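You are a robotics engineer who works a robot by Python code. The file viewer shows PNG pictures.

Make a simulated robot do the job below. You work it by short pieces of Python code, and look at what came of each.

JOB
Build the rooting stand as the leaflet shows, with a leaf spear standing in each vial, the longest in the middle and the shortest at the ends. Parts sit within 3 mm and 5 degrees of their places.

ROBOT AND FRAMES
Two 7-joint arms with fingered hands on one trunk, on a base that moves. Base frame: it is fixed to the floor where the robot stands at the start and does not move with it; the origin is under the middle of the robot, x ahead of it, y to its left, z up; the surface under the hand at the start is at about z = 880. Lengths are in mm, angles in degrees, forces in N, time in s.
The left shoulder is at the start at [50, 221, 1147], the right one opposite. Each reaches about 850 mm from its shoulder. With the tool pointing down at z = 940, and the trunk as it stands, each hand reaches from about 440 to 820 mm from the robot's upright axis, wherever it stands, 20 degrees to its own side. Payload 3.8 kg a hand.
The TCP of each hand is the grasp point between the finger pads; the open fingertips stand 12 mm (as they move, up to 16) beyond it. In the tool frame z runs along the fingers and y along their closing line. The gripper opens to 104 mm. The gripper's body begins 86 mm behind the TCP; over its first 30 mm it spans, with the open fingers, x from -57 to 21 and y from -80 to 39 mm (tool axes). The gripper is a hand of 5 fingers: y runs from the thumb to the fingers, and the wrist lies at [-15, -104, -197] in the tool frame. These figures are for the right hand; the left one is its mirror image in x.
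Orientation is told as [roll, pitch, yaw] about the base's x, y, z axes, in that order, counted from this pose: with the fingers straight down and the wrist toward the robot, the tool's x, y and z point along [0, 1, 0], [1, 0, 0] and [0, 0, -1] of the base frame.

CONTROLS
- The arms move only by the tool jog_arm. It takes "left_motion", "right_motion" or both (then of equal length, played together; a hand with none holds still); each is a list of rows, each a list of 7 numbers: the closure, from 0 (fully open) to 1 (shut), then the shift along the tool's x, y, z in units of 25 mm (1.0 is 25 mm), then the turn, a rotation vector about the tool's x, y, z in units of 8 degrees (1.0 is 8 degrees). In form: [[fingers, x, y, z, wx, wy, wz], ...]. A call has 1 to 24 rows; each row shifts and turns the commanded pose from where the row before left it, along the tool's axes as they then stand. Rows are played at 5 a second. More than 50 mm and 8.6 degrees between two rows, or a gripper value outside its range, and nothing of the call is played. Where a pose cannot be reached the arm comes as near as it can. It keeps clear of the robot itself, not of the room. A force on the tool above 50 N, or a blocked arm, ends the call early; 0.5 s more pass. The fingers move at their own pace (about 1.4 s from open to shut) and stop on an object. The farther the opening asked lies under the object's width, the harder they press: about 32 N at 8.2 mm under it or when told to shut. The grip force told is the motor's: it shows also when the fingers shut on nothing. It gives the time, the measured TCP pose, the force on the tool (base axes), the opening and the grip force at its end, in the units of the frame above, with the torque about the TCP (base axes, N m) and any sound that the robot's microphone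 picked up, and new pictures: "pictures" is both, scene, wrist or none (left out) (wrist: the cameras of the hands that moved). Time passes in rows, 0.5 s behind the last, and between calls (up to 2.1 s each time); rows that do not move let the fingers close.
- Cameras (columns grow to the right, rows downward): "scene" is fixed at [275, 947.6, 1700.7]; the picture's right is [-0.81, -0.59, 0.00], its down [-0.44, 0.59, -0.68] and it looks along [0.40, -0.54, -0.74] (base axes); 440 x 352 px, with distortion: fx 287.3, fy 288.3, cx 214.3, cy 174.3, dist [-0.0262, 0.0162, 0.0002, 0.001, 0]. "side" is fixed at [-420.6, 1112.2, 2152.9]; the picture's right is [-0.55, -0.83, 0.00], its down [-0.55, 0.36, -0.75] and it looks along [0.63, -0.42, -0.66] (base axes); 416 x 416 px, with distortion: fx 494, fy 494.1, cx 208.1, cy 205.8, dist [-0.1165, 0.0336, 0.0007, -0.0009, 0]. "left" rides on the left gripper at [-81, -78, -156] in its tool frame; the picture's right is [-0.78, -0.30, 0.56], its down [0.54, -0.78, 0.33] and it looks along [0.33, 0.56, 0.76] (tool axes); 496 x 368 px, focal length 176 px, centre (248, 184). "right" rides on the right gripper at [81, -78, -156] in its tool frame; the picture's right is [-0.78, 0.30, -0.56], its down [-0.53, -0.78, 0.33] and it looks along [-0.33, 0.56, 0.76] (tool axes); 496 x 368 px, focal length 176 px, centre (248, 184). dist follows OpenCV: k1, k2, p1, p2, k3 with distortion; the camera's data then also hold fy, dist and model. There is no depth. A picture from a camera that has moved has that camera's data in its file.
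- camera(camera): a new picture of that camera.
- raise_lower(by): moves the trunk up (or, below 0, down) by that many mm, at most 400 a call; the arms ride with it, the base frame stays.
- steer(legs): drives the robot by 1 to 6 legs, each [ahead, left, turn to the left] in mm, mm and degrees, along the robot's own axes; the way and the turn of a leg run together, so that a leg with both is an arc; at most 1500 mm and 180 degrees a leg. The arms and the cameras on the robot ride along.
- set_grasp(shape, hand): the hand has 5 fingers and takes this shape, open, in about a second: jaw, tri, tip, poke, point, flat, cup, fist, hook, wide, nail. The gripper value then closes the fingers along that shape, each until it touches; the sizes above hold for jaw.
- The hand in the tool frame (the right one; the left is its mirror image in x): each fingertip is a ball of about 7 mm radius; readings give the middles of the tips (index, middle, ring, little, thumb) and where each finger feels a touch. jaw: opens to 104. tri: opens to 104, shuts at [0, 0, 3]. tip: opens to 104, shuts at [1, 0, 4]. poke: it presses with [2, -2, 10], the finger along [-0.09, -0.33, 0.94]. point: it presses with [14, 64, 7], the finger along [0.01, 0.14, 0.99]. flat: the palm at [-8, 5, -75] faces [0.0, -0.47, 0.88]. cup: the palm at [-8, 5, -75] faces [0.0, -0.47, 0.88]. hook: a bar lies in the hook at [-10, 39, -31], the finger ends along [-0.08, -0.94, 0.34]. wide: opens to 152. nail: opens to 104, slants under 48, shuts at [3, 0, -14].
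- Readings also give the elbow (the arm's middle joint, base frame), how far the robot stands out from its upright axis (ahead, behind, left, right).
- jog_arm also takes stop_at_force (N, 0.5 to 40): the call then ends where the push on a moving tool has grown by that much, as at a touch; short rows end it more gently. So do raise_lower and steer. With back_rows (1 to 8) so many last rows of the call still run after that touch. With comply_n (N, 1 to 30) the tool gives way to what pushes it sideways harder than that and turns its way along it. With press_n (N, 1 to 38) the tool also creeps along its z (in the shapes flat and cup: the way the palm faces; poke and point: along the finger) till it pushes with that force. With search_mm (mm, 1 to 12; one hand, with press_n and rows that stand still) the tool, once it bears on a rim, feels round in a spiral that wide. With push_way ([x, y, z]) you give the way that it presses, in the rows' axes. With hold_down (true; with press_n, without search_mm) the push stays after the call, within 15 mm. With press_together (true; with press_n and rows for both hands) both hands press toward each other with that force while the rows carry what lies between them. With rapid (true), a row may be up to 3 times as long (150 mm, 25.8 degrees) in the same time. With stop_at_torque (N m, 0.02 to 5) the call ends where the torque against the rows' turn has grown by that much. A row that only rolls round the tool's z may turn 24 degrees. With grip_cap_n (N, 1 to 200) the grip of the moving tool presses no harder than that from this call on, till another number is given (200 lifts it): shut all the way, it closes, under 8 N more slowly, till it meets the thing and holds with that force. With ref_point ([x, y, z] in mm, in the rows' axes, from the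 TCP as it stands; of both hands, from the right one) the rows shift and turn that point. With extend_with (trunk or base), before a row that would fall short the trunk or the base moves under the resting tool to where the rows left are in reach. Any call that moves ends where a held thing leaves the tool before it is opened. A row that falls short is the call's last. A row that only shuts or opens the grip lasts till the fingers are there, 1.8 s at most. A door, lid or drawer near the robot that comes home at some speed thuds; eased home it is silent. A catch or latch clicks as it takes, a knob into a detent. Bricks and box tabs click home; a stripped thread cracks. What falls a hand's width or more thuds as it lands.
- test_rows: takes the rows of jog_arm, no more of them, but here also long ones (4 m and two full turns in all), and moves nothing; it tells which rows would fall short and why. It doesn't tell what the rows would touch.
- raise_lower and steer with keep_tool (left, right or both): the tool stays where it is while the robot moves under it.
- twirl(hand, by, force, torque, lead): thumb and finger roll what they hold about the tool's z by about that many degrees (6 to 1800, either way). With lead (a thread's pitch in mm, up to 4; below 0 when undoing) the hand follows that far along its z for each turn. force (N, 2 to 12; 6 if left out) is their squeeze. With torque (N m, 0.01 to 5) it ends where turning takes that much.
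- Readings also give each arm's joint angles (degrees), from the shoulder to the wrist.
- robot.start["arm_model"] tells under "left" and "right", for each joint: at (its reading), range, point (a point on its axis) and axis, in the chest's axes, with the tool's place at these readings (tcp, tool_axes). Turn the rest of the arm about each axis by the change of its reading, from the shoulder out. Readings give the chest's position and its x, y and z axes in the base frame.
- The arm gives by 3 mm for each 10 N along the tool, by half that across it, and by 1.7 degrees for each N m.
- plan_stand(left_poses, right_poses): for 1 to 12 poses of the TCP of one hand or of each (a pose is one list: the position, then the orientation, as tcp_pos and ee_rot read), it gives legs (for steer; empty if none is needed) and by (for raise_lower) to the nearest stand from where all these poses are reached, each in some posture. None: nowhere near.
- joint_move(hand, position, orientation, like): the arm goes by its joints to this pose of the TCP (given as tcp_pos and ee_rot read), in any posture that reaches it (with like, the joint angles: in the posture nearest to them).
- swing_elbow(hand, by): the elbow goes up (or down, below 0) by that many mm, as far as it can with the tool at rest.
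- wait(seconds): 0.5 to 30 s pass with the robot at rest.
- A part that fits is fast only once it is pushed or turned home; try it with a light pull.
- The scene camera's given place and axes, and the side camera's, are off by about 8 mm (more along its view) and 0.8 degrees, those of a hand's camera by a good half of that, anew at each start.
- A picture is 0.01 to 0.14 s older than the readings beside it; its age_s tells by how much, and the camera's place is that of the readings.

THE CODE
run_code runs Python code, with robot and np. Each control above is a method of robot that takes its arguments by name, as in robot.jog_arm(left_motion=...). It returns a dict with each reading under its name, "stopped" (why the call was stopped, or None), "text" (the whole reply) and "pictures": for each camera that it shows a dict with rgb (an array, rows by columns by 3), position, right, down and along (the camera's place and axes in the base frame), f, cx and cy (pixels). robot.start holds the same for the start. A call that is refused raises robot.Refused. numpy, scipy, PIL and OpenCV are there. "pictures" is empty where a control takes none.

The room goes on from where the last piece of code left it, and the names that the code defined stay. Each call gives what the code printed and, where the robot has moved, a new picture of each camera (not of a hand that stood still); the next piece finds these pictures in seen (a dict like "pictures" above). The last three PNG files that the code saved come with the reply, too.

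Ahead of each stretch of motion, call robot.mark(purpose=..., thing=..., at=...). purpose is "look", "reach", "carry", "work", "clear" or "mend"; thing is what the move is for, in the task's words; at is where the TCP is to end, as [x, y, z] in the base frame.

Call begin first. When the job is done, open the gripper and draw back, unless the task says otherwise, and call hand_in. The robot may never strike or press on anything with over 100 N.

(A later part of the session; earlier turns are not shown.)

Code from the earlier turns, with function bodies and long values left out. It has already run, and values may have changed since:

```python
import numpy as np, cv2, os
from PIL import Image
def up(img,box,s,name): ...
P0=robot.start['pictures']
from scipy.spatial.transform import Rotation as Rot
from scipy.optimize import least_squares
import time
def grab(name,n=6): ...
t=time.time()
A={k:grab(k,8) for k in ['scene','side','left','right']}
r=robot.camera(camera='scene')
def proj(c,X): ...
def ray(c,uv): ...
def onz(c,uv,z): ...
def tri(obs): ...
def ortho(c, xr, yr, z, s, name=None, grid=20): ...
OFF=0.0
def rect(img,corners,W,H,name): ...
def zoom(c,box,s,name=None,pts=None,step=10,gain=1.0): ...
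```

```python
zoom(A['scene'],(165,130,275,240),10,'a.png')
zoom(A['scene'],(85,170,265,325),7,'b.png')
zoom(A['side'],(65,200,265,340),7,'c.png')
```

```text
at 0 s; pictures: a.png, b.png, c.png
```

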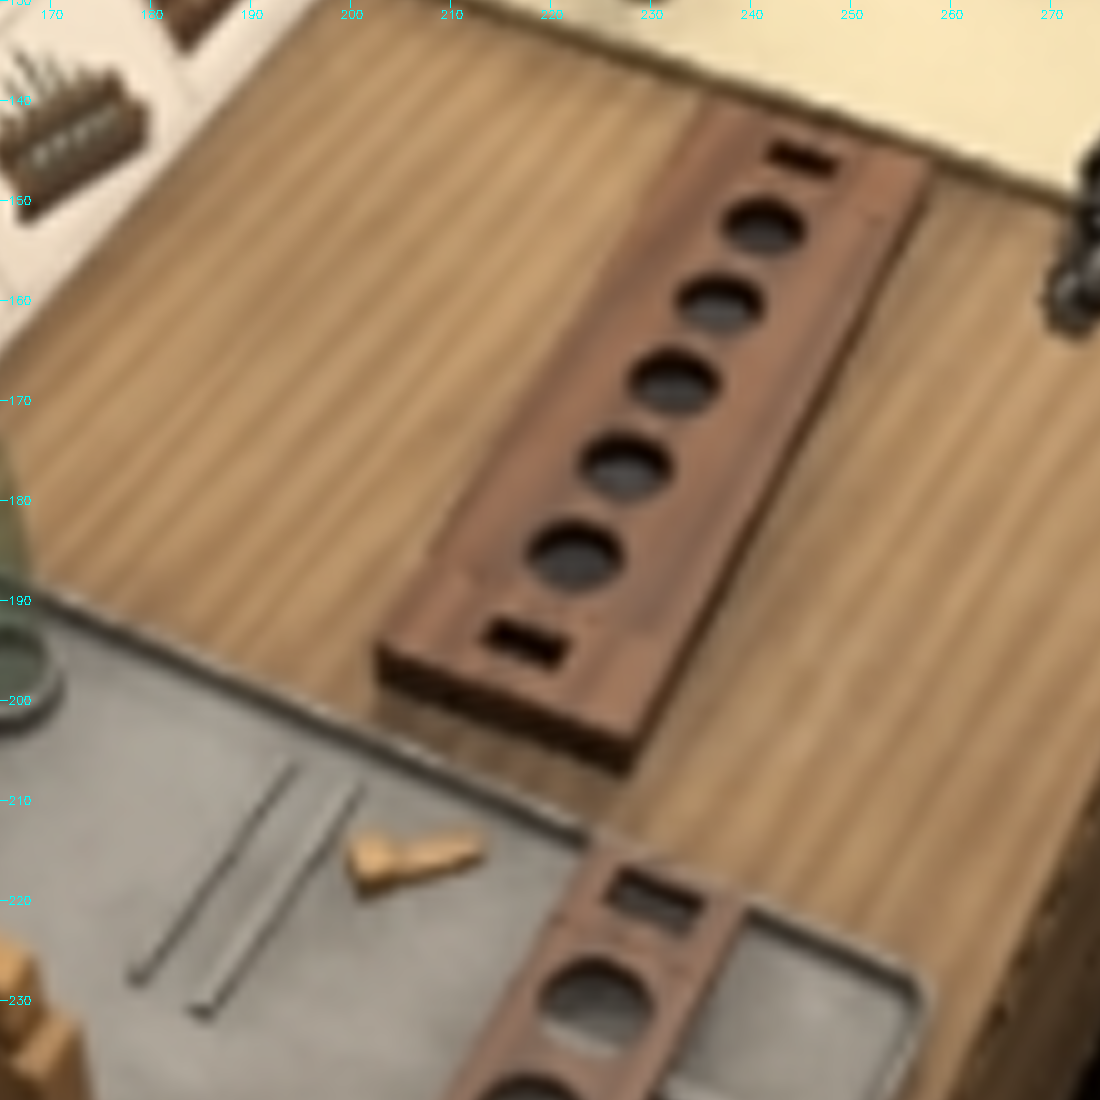

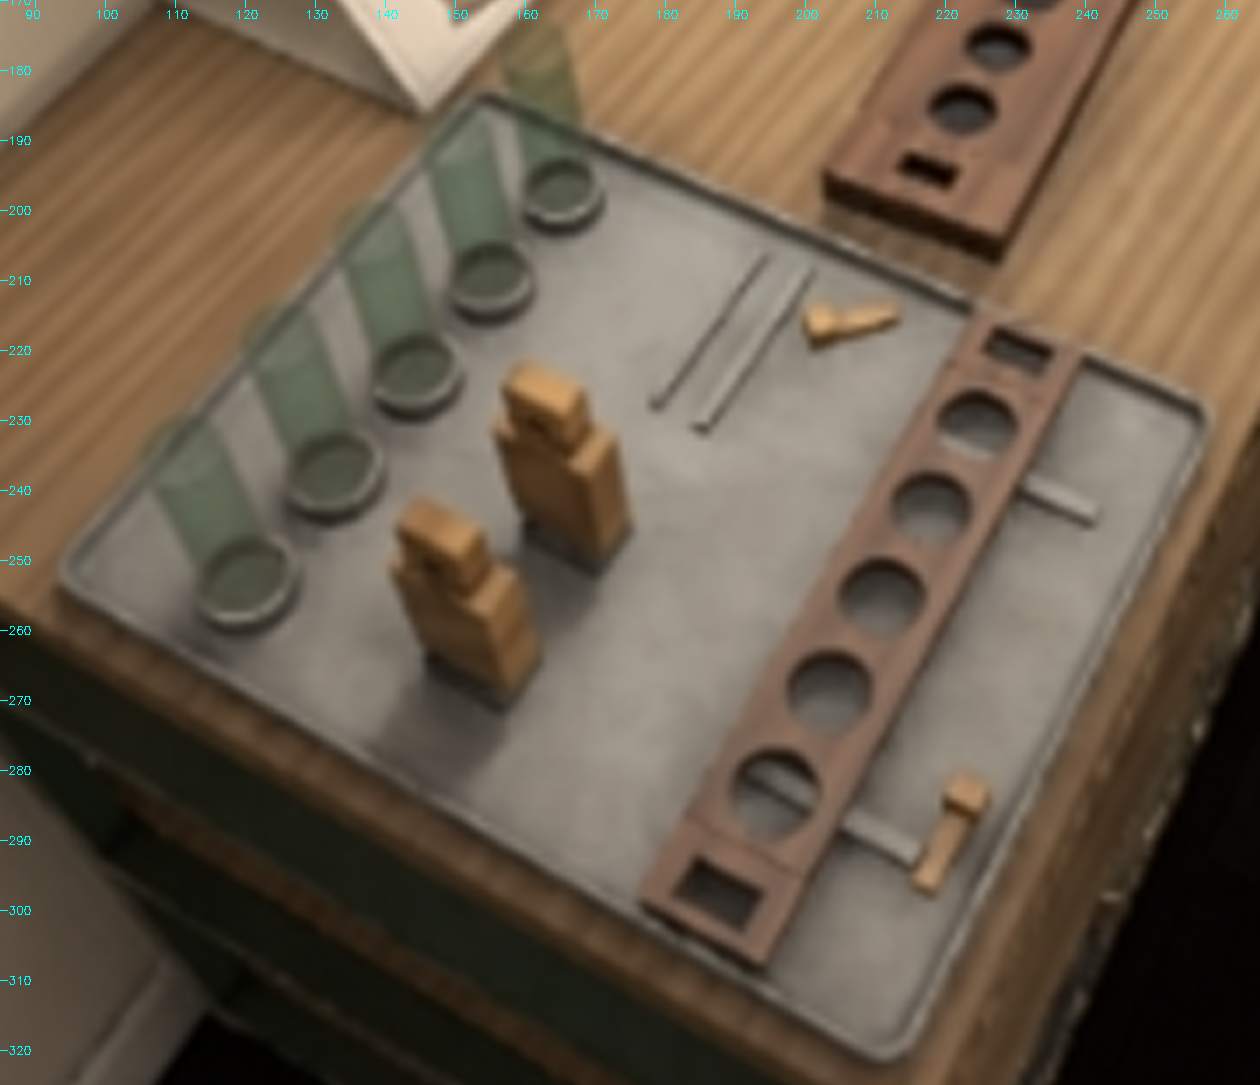

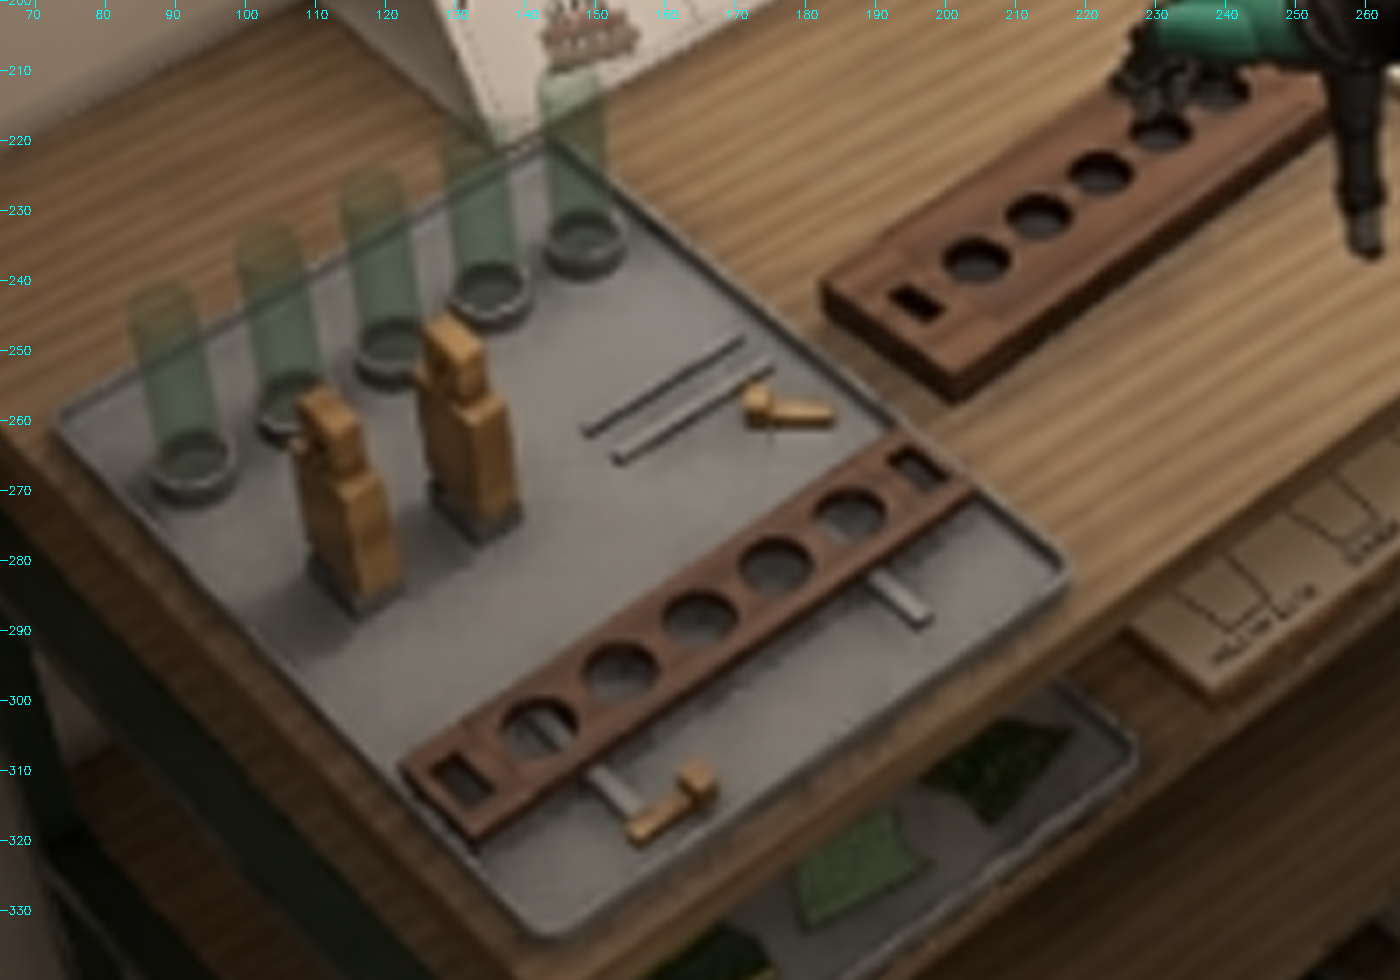

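```python
zoom(A['left'],(180,80,380,290),6,'a.png')
zoom(A['right'],(0,60,290,290),5,'b.png')
zoom(A['left'],(290,0,496,140),7,'c.png')
```

```text
at 0 s; pictures: a.png, b.png, c.png
```

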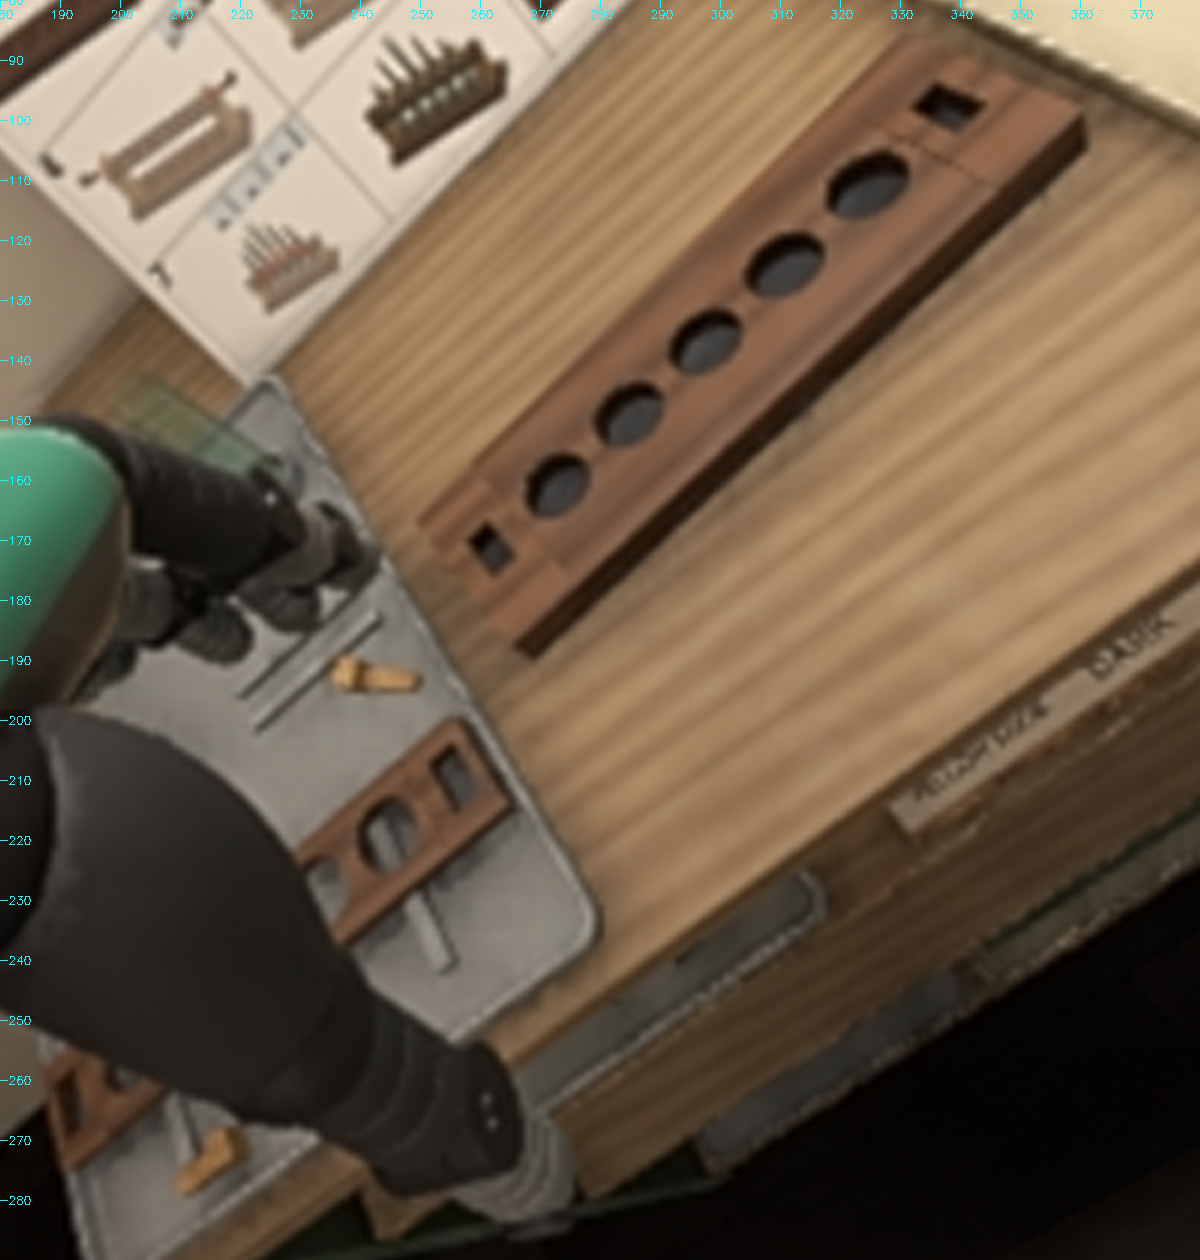

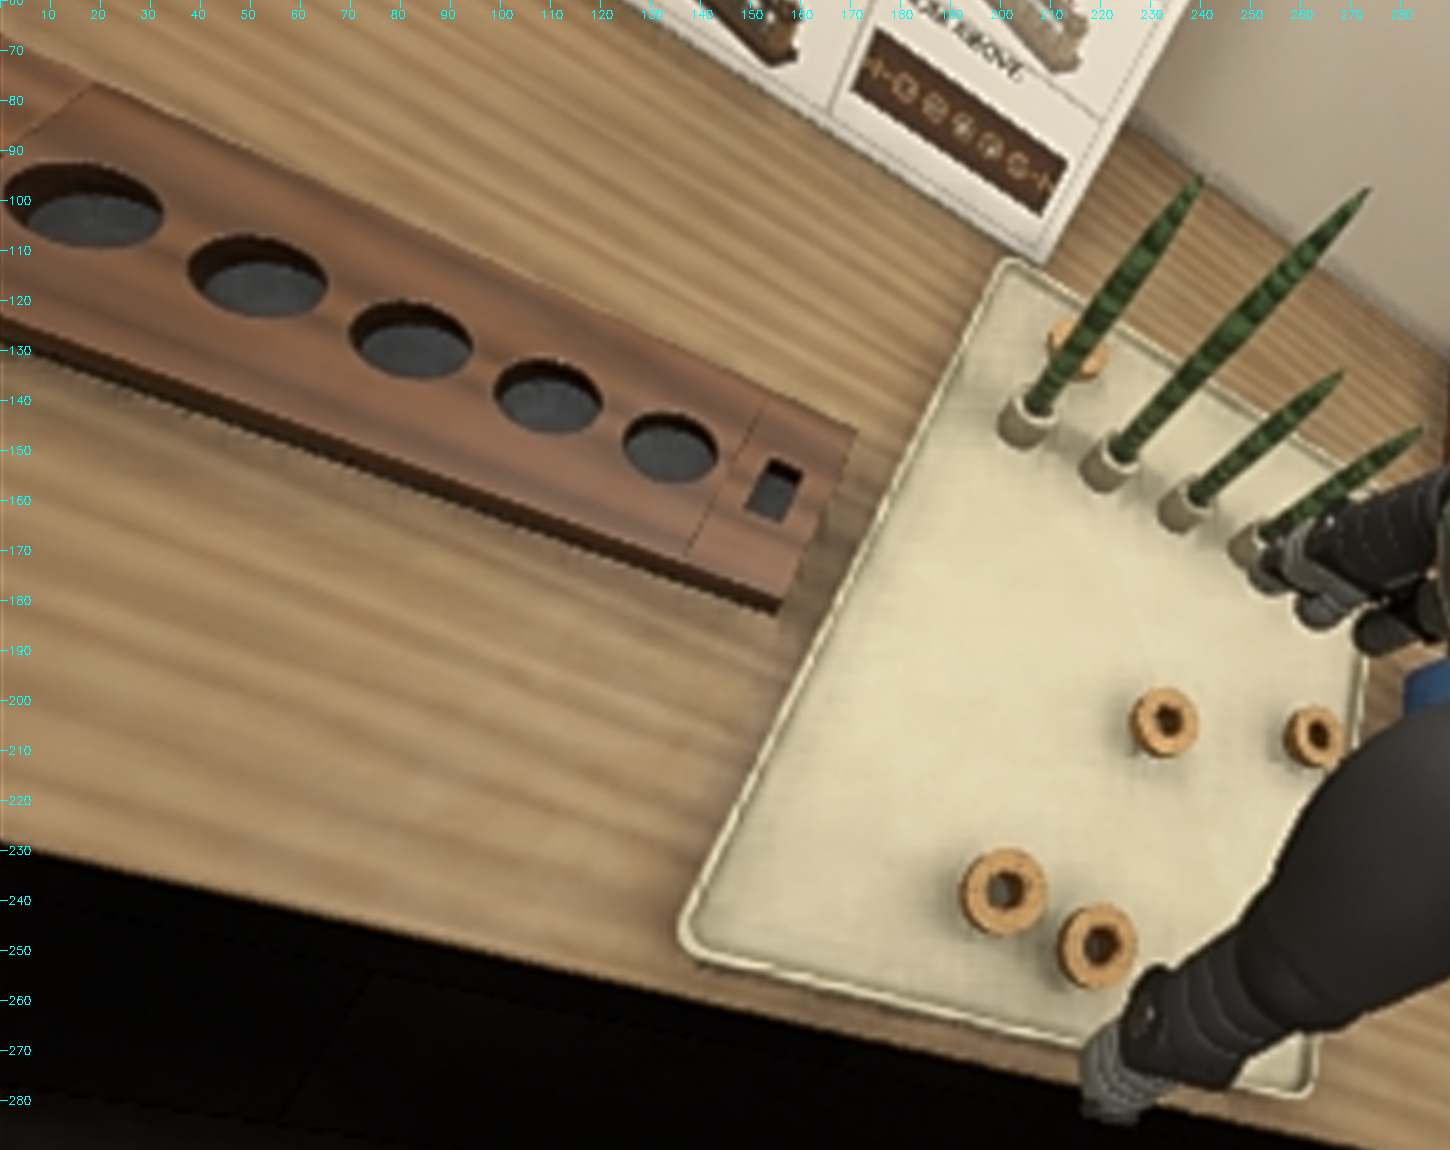

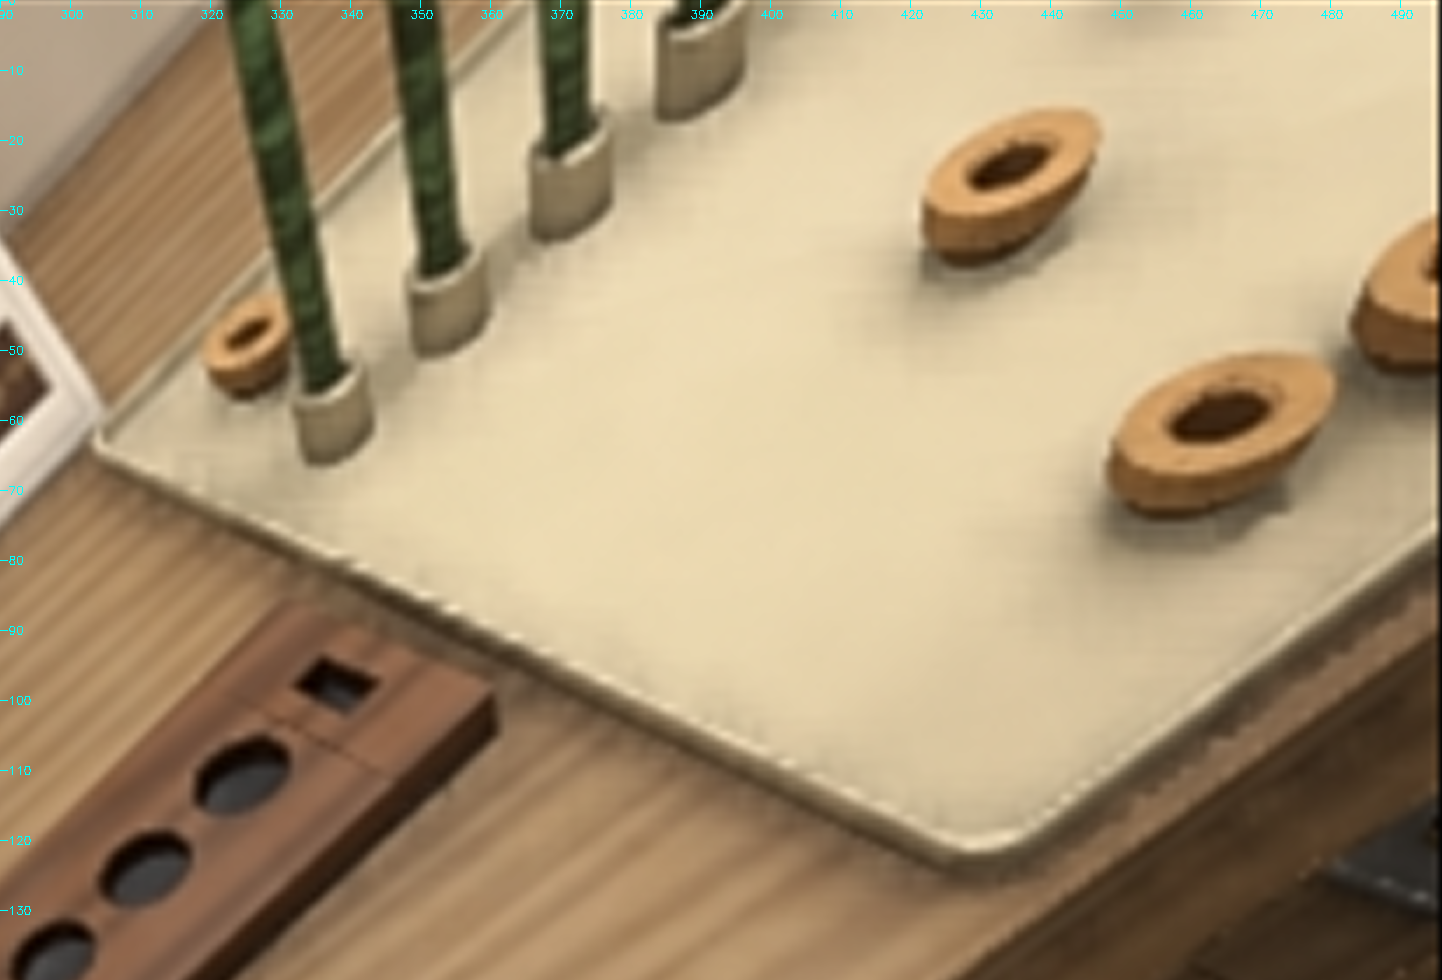

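```python
zoom(A['scene'],(195,50,335,190),8,'a.png')
zoom(A['side'],(205,105,350,245),8,'b.png')
zoom(A['side'],(95,100,235,230),8,'c.png')
```

```text
at 0 s; pictures: a.png, b.png, c.png
```

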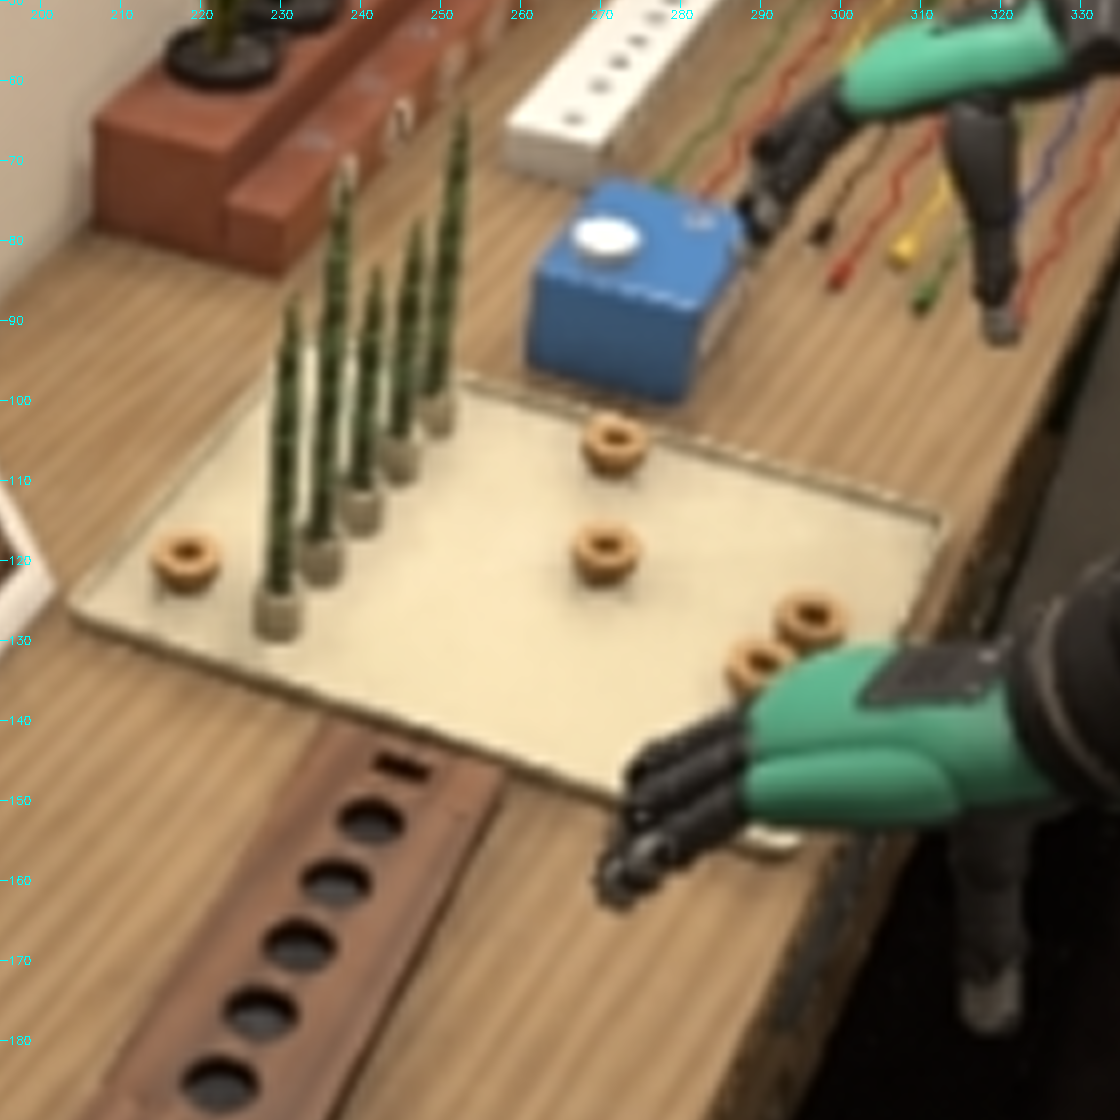

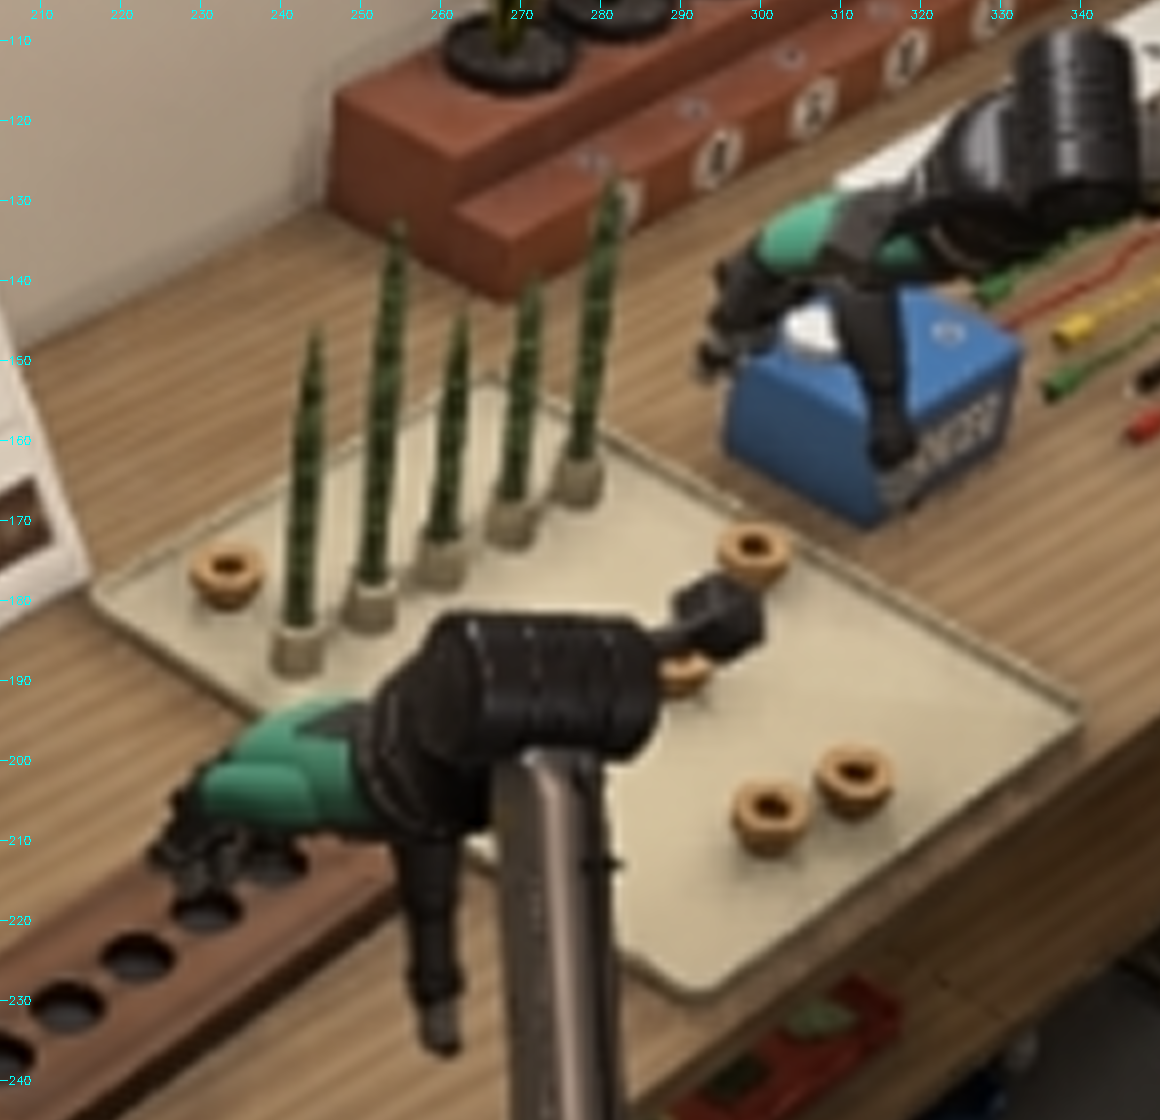

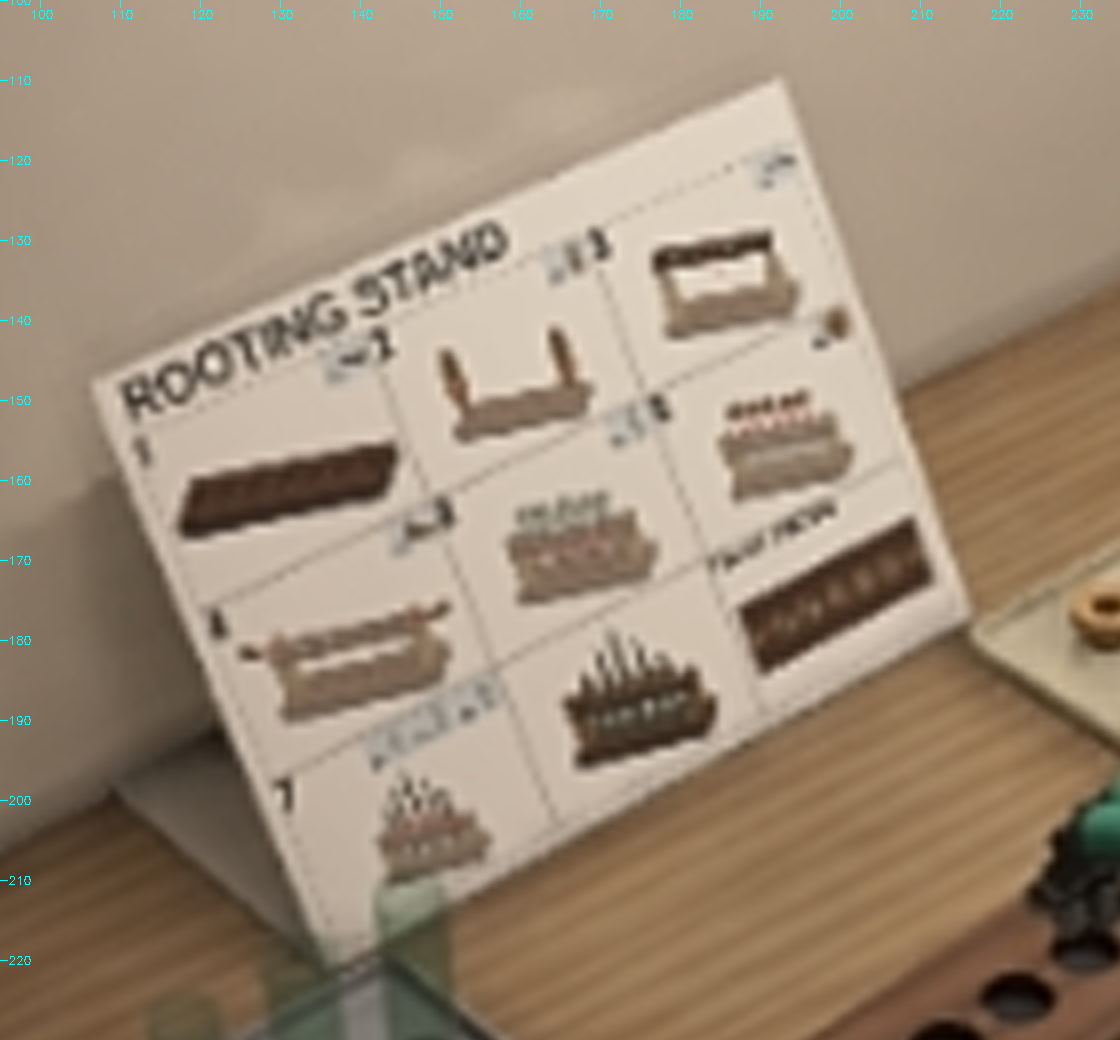

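```python
def Rtool(rpy):
    R0=np.array([[0,1,0],[1,0,0],[0,0,-1]],float).T
    return Rot.from_euler('xyz',rpy,degrees=True).as_matrix()@R0
def rpy_of(R):
    R0=np.array([[0,1,0],[1,0,0],[0,0,-1]],float).T
    return Rot.from_matrix(R@R0.T).as_euler('xyz',degrees=True)
def corr(c,p):
    # p: camera-frame shift (mm) and rotation (deg)
    d=dict(c); Rm=np.stack([c['right'],c['down'],c['along']],1)
    U,_,Vt=np.linalg.svd(Rm); Rm=U@Vt
    d['position']=c['position']+Rm@p[:3]
    R2=Rm@Rot.from_rotvec(np.radians(p[3:6])).as_matrix()
    d['right'],d['down'],d['along']=R2.T
    return d
obs0={
'scene':dict(H1=(222.5,185.5),H2=(227.5,176.7),H3=(232.4,168.2),H4=(237,160.3),H5=(241.3,152.7),ML=(217.5,194.3),MR=(245.2,145.9),
  C1=(290.2,132.8),C2=(296.6,127),C3=(270.8,118.4),C4=(272,104.6),C5=(218.4,119),S1=(231.8,86.5),S2=(238.1,70),S3=(242.1,82.8),S4=(247.4,76.9),S5=(253.1,62.5),
  TL=(94.3,116.5),TR=(168,61),BR=(201.8,123),R1=(195.9,283.3),R2=(203.6,268.6),R3=(211,255.4),R4=(218,242.6),R5=(224.7,230.7),RL=(187.6,297.6),RR=(230.6,220.1),lt=(318.8,175.6),rt=(320,90.6)),
'side':dict(H1=(204.4,237.1),H2=(213.4,230.7),H3=(222.1,224.7),H4=(230.7,218.7),ML=(196,243),C1=(301.4,205.8),C2=(311.9,201.3),C4=(299.3,173.3),C5=(233.5,175.8),
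  S1=(244.6,145.3),S2=(254.9,132.3),S3=(262.9,143.5),S4=(271.9,139),S5=(281.6,126.5),TL=(106.3,147.6),TR=(192.5,109.5),BR=(216.5,177.5),
  R1=(142.1,303.9),R2=(153.6,296),R3=(164.9,288.3),R4=(175.7,280.7),R5=(186.3,273.6),RL=(130.6,311.6),RR=(196.1,266.7),lt=(259.8,233.8),rt=(317.5,165.9)),
'left':dict(H1=(272.8,161),H2=(284.8,149),H3=(297.7,136.8),H4=(310.8,124),H5=(324.7,110.7),ML=(261.7,171.5),MR=(338.2,98),C1=(464.6,59.1),C3=(434.4,23.6),C5=(325.6,47.6),
  TL=(156.3,81.5),BR=(304.5,59),R5=(244.5,218.8),RR=(255.3,209.7),RL=(191.3,263.3)),
'right':dict(H1=(16.8,101),H2=(51.6,115.4),H3=(82.2,128.2),H4=(109.6,139.4),H5=(134,149.6),MR=(154.8,158),C1=(201.2,238),C2=(220,248.8),C3=(233.6,203.8),C4=(263.6,206.8),
  S1=(240.2,94.8),S2=(273.8,97.6),S3=(268.4,134.4),S4=(284.4,145.6),TR=(264.7,10.8),BR=(208.6,112.5))}
S=robot.start
known={'lt':np.array(S['left_tcp_pos'])+Rtool(S['left_ee_rot'])@np.array(S['left_fingertips'][4]),
       'rt':np.array(S['right_tcp_pos'])+Rtool(S['right_ee_rot'])@np.array(S['right_fingertips'][4])}
cams=['scene','side','left','right']
names=sorted({n for c in obs0 for n in obs0[c]}-set(known))
X0=np.array([tri([(A[c],obs0[c][n]) for c in cams if n in obs0[c]])[0] for n in names])
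sig={'scene':[6,6,10,.6,.6,.6],'side':[6,6,10,.6,.6,.6],'left':[3,3,4,.35,.35,.35],'right':[3,3,4,.35,.35,.35]}
def res(p):
    r=[]; X=dict(zip(names,p[24:].reshape(-1,3))); X.update(known)
    for i,c in enumerate(cams):
        cc=corr(A[c],p[6*i:6*i+6]); r+=list(p[6*i:6*i+6]/sig[c])
        for n,uv in obs0[c].items():
            s=1.0 if n in known or n[0]=='S' else 0.3
            r+=list((proj(cc,X[n])[0]-uv)/s)
    zs=np.array([X[n][2] for n in ['H1','H2','H3','H4','H5','ML','MR']]); r+=list((zs-zs.mean())/.3)
    zs=np.array([X[n][2] for n in ['R1','R2','R3','R4','R5','RL','RR']]); r+=list((zs-zs.mean())/.3)
    zs=np.array([X[n][2] for n in ['C1','C2','C3','C4','C5']]); r+=list((zs-zs.mean())/.3)
    return np.array(r)
sol=least_squares(res,np.r_[np.zeros(24),X0.ravel()],loss='soft_l1')
CAL={c:sol.x[6*i:6*i+6].copy() for i,c in enumerate(cams)}
print(CAL,sol.cost,len(sol.fun))
X=dict(zip(names,sol.x[24:].reshape(-1,3)))
for n in names: print(n,X[n])
for c in cams:
    cc=corr(A[c],CAL[c]); print(c,{n:np.round(proj(cc,{**X,**known}[n])[0]-uv,1).tolist() for n,uv in obs0[c].items()})
```

```text
{'scene': array([-5.07,  0.15,  1.25, -0.49,  0.41, -0.08]), 'side': array([3.33, 2.75, 0.37, 0.47, 0.59, 0.04]), 'left': array([ 3.2 ,  3.42,  0.27, -0.07, -0.15, -0.05]), 'right': array([ 1.25,  0.06, -3.56, -0.11, -0.41,  0.03])} 18.30922753078785 215
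BR [935.81 140.24 886.37]
C1 [574.   -11.86 908.96]
C2 [570.8  -64.95 908.94]
C3 [691.35 -53.22 908.92]
C4 [ 736.81 -148.13  908.95]
C5 [876.84  93.43 908.94]
H1 [641.7  396.39 905.2 ]
H2 [651.18 350.46 905.21]
H3 [660.09 304.41 905.21]
H4 [669.48 258.55 905.22]
H5 [678.46 212.59 905.24]
ML [632.75 439.36 905.27]
MR [687.13 169.82 905.22]
R1 [498.6  728.92 905.77]
R2 [506.98 682.61 905.76]
R3 [514.25 636.8  905.76]
R4 [522.26 590.44 905.77]
R5 [529.85 543.73 905.7 ]
RL [492.75 772.82 905.78]
RR [536.53 500.97 905.85]
S1 [ 814.91   95.09 1094.35]
S2 [ 824.15   40.   1133.84]
S3 [ 832.46  -14.1  1052.34]
S4 [ 839.48  -67.78 1052.49]
S5 [ 845.65 -118.9  1094.85]
TL [1023.26  573.19 1144.88]
TR [1086.04  158.94 1143.25]
scene {'H1': [-0.0, 0.0], 'H2': [0.0, -0.1], 'H3': [0.0, 0.0], 'H4': [-0.0, -0.0], 'H5': [0.1, 0.0], 'ML': [0.0, 0.0], 'MR': [0.0, 0.1], 'C1': [0.2, 0.1], 'C2': [-0.1, -0.2], 'C3': [-0.0, -0.4], 'C4': [-0.0, 0.1], 'C5': [0.0, -0.1], 'S1': [0.0, -0.0], 'S2': [0.1, 0.7], 'S3': [0.1, 0.1], 'S4': [-0.0, 0.3], 'S5': [0.1, 0.5], 'TL': [0.0, 0.0], 'TR': [-0.0, 0.0], 'BR': [-0.1, 0.3], 'R1': [-0.0, -0.0], 'R2': [0.0, 0.1], 'R3': [0.1, -0.1], 'R4': [0.0, -0.0], 'R5': [-0.0, -0.2], 'RL': [-0.2, 0.0], 'RR': [-0.1, 0.1], 'lt': [0.2, 0.2], 'rt': [0.0, -0.2]}
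side {'H1': [0.1, 0.0], 'H2': [0.1, 0.1], 'H3': [0.2, -0.0], 'H4': [0.1, -0.0], 'ML': [-0.1, 0.3], 'C1': [-0.0, 0.0], 'C2': [-0.0, 0.1], 'C4': [-0.1, 0.0], 'C5': [0.1, -0.2], 'S1': [0.0, 0.1], 'S2': [0.1, -0.9], 'S3': [0.0, 0.4], 'S4': [0.1, 0.1], 'S5': [-0.0, -0.5], 'TL': [-0.1, 0.2], 'TR': [0.0, 0.0], 'BR': [-0.3, -0.9], 'R1': [0.0, 0.0], 'R2': [-0.0, -0.1], 'R3': [-0.1, 0.0], 'R4': [-0.0, 0.1], 'R5': [0.1, -0.2], 'RL': [0.0, -0.3], 'RR': [-0.0, 0.2], 'lt': [0.4, 0.4], 'rt': [0.2, 0.2]}
left {'H1': [-0.1, -0.2], 'H2': [0.0, 0.0], 'H3': [-0.1, 0.1], 'H4': [-0.0, 0.1], 'H5': [-0.1, 0.1], 'ML': [0.1, -0.1], 'MR': [-0.1, -0.1], 'C1': [-0.0, 0.1], 'C3': [-0.0, -0.0], 'C5': [0.0, 0.1], 'TL': [-0.0, -0.2], 'BR': [0.6, -0.2], 'R5': [-0.2, 0.2], 'RR': [0.2, -0.1], 'RL': [0.2, 0.3]}
right {'H1': [-0.0, 0.0], 'H2': [0.0, -0.1], 'H3': [0.0, -0.1], 'H4': [0.0, -0.0], 'H5': [0.1, -0.0], 'MR': [-0.0, 0.1], 'C1': [0.1, -0.1], 'C2': [-0.0, 0.1], 'C3': [-0.1, 0.1], 'C4': [0.1, 0.0], 'S1': [0.0, -0.0], 'S2': [-0.0, -0.0], 'S3': [0.2, -0.2], 'S4': [0.2, -0.2], 'TR': [0.0, -0.0], 'BR': [-0.5, 0.0]}
at 0 s; pictures: none, as the robot has not moved
```

```python
B={c:corr(A[c],CAL[c]) for c in cams}
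zoom(A['scene'],(135,215,185,280),16,'a.png',step=5,gain=1.3)
zoom(A['side'],(98,238,148,294),18,'b.png',step=5,gain=1.5)
im1=ortho(B['scene'],(420,700),(470,830),905.5,3,None,20)
im2=ortho(B['left'],(580,760),(110,490),905.2,3,None,20)
Image.fromarray(np.vstack([im1[:,:1080],im2[:,:1080]])).save('c.png')
```

```text
at 0 s; pictures: a.png, b.png, c.png
```

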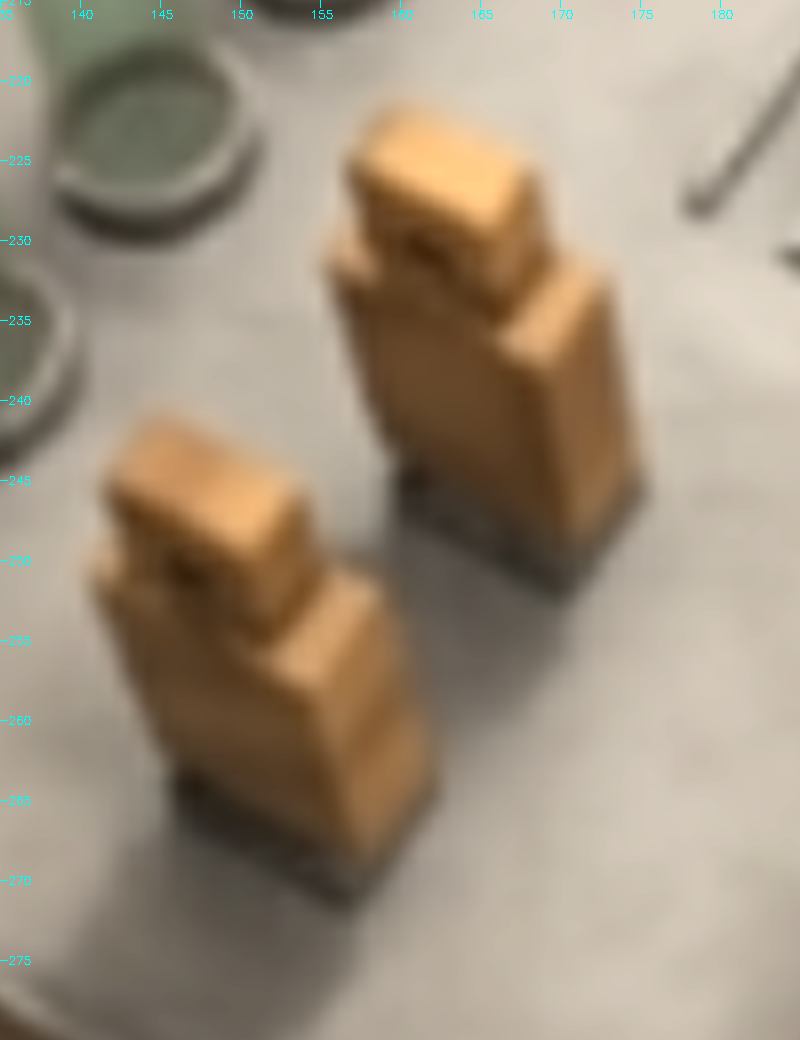

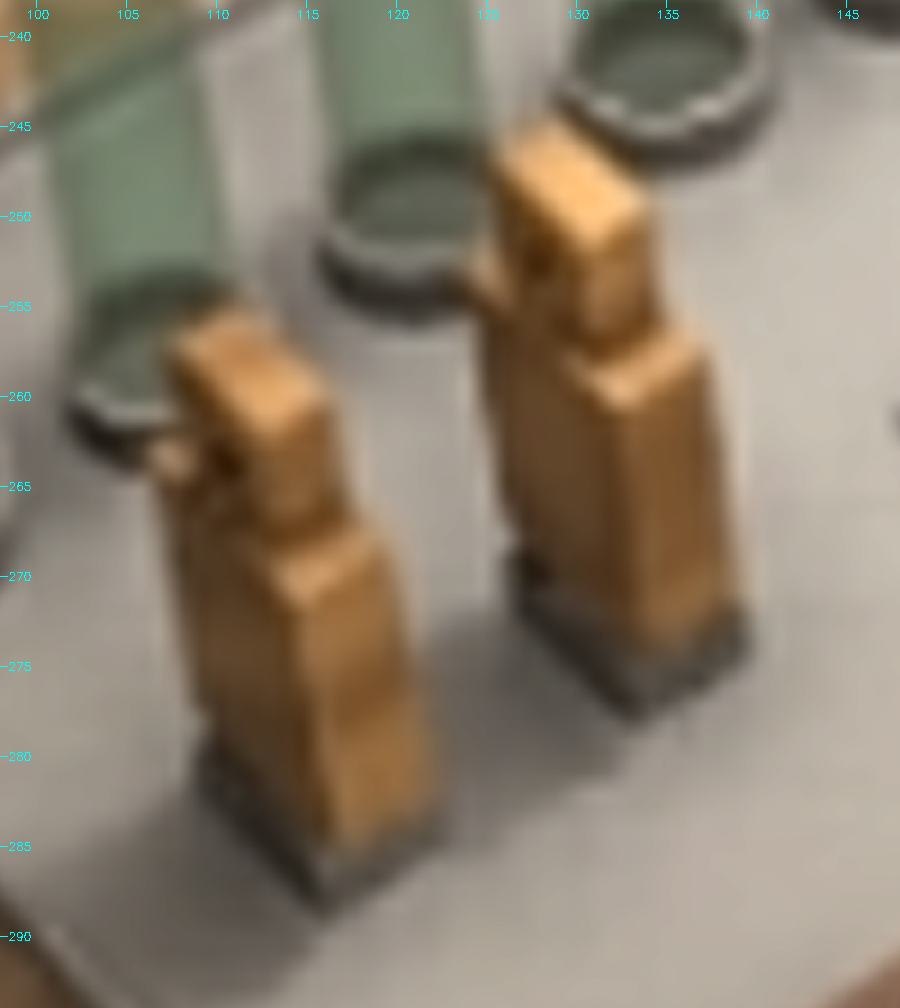

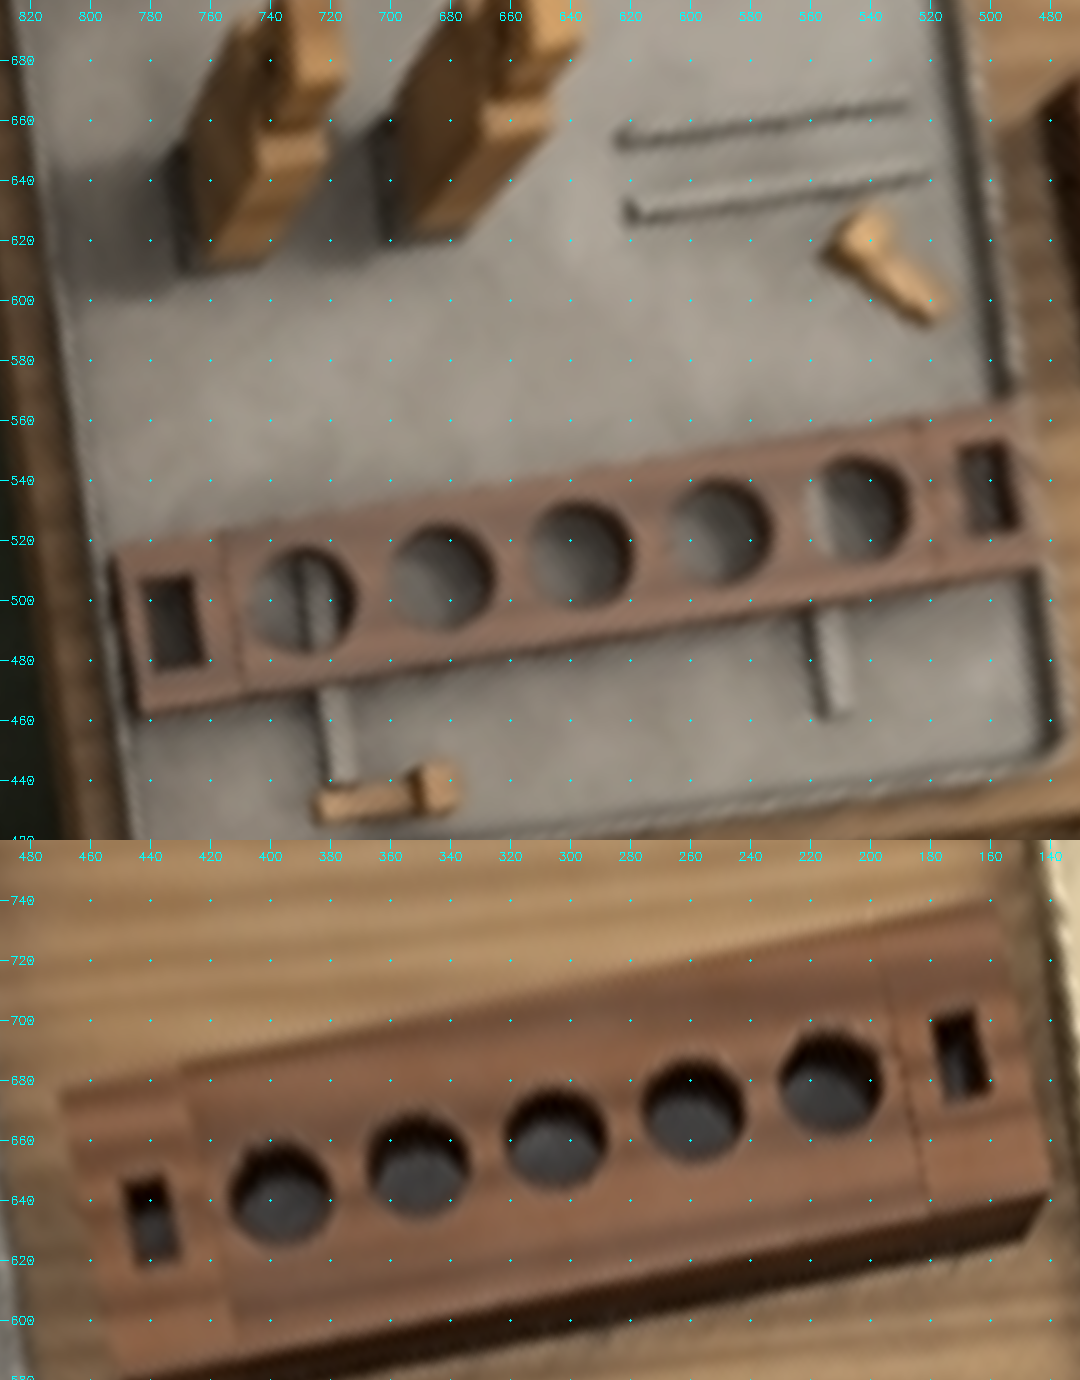

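```python
def t2(a,b,nm=''):
    X_,e=tri([(B['scene'],a),(B['side'],b)]); print(nm,X_,e); return X_
t2((162.5,225.3),(129.7,248),'A top'); t2((147.8,245),(111.8,258.3),'B top')
t2((168.75,237.6),(132.6,260.5),'A sh FL'); t2((173.1,232.2),(137.3,257.2),'A sh FR'); t2((155.3,231.8),(123.8,253.7),'A sh BL')
t2((170.8,249),(133.6,274.4),'A bot FL'); t2((161.3,230.2),(128,252.2),'A hole'); t2((146.6,250.6),(110.6,263.6),'B hole')
t2((170.2,252.8),(133.3,278.2),'A socket bot FL')
t2((154.4,258.2),(114.7,271.6),'B sh FL'); t2((157.2,268.8),(116.6,285),'B bot FL')
for a,b in [((119.9,252.8),(92.3,266.2)),((132.6,237.2),(107,258)),((144.1,222.8),(121.3,249.3)),((154.8,209.6),(135,241)),((165.2,197.1),(148.4,233.8))]: t2(a,b,'vial ring')
print(tri([(B['scene'],(202.0,215.4)),(B['side'],(173,256.7)),(B['left'],(238,191.5))]))
print(tri([(B['scene'],(222.9,282.9)),(B['side'],(164.4,310.9)),(B['left'],(217.3,270.0))]))
zoom(A['scene'],(100,165,175,265),12,'a.png',step=5,gain=1.3)
zoom(A['side'],(75,203,160,278),14,'b.png',step=5,gain=1.5)
i1=zoom(A['scene'],(195,207,220,224),20,None,step=5);i2=zoom(A['side'],(165,250,190,267),20,None,step=5,gain=1.3);i3=zoom(A['left'],(230,184,255,201),20,None,step=5)
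j1=zoom(A['scene'],(208,277,233,301),20,None,step=5);j2=zoom(A['side'],(148,303,173,327),20,None,step=5,gain=1.3);j3=zoom(A['left'],(203,261,228,285),20,None,step=5,gain=1.3)
Image.fromarray(np.vstack([np.hstack([i1,i2,i3]),np.hstack([j1,j2,j3])])).save('c.png')
```

```text
A top [ 648.32  684.41 1005.44] [array([ 0., -0.]), array([-0.,  0.])]
B top [ 637.12  753.5  1007.33] [array([-0.1,  0.1]), array([ 0.1, -0. ])]
A sh FL [624.75 690.07 970.4 ] [array([ 0.1, -0.1]), array([-0.1,  0.1])]
A sh FR [622.85 672.72 977.85] [array([ 0., -0.]), array([-0.,  0.])]
A sh BL [669.19 699.39 969.51] [array([-0.,  0.]), array([ 0., -0.])]
A bot FL [624.62 692.7  904.95] [array([-0.1,  0.1]), array([ 0.1, -0.1])]
A hole [647.74 692.62 990.99] [array([ 0. , -0.1]), array([-0.1,  0. ])]
B hole [640.24 760.05 983.34] [array([ 0.1, -0.1]), array([-0.1,  0. ])]
A socket bot FL [626.07 696.04 885.64] [array([ 0.1, -0.1]), array([-0.1,  0.1])]
B sh FL [614.3  759.86 969.25] [array([ 0., -0.]), array([-0.,  0.])]
B bot FL [614.9  761.54 904.05] [array([ 0.1, -0.1]), array([-0.1,  0. ])]
vial ring [745.03 790.81 894.45] [array([-0.1,  0.1]), array([ 0.1, -0.1])]
vial ring [754.6  730.54 892.21] [array([-0.2,  0.2]), array([ 0.2, -0.1])]
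vial ring [760.93 671.77 896.65] [array([ 0., -0.]), array([-0.,  0.])]
vial ring [767.12 613.93 900.63] [array([ 0.1, -0.2]), array([-0.2,  0.2])]
vial ring [776.45 553.42 897.67] [array([ 0., -0.]), array([-0.,  0.])]
(array([625.06, 538.68, 900.43]), [array([-0.1, -0. ]), array([0.1, 0. ]), array([-0.,  0.])])
(array([440.84, 681.2 , 898.48]), [array([-0.2, -0.1]), array([0.1, 0. ]), array([-0. ,  0.2])])
at 0 s; pictures: a.png, b.png, c.png
```

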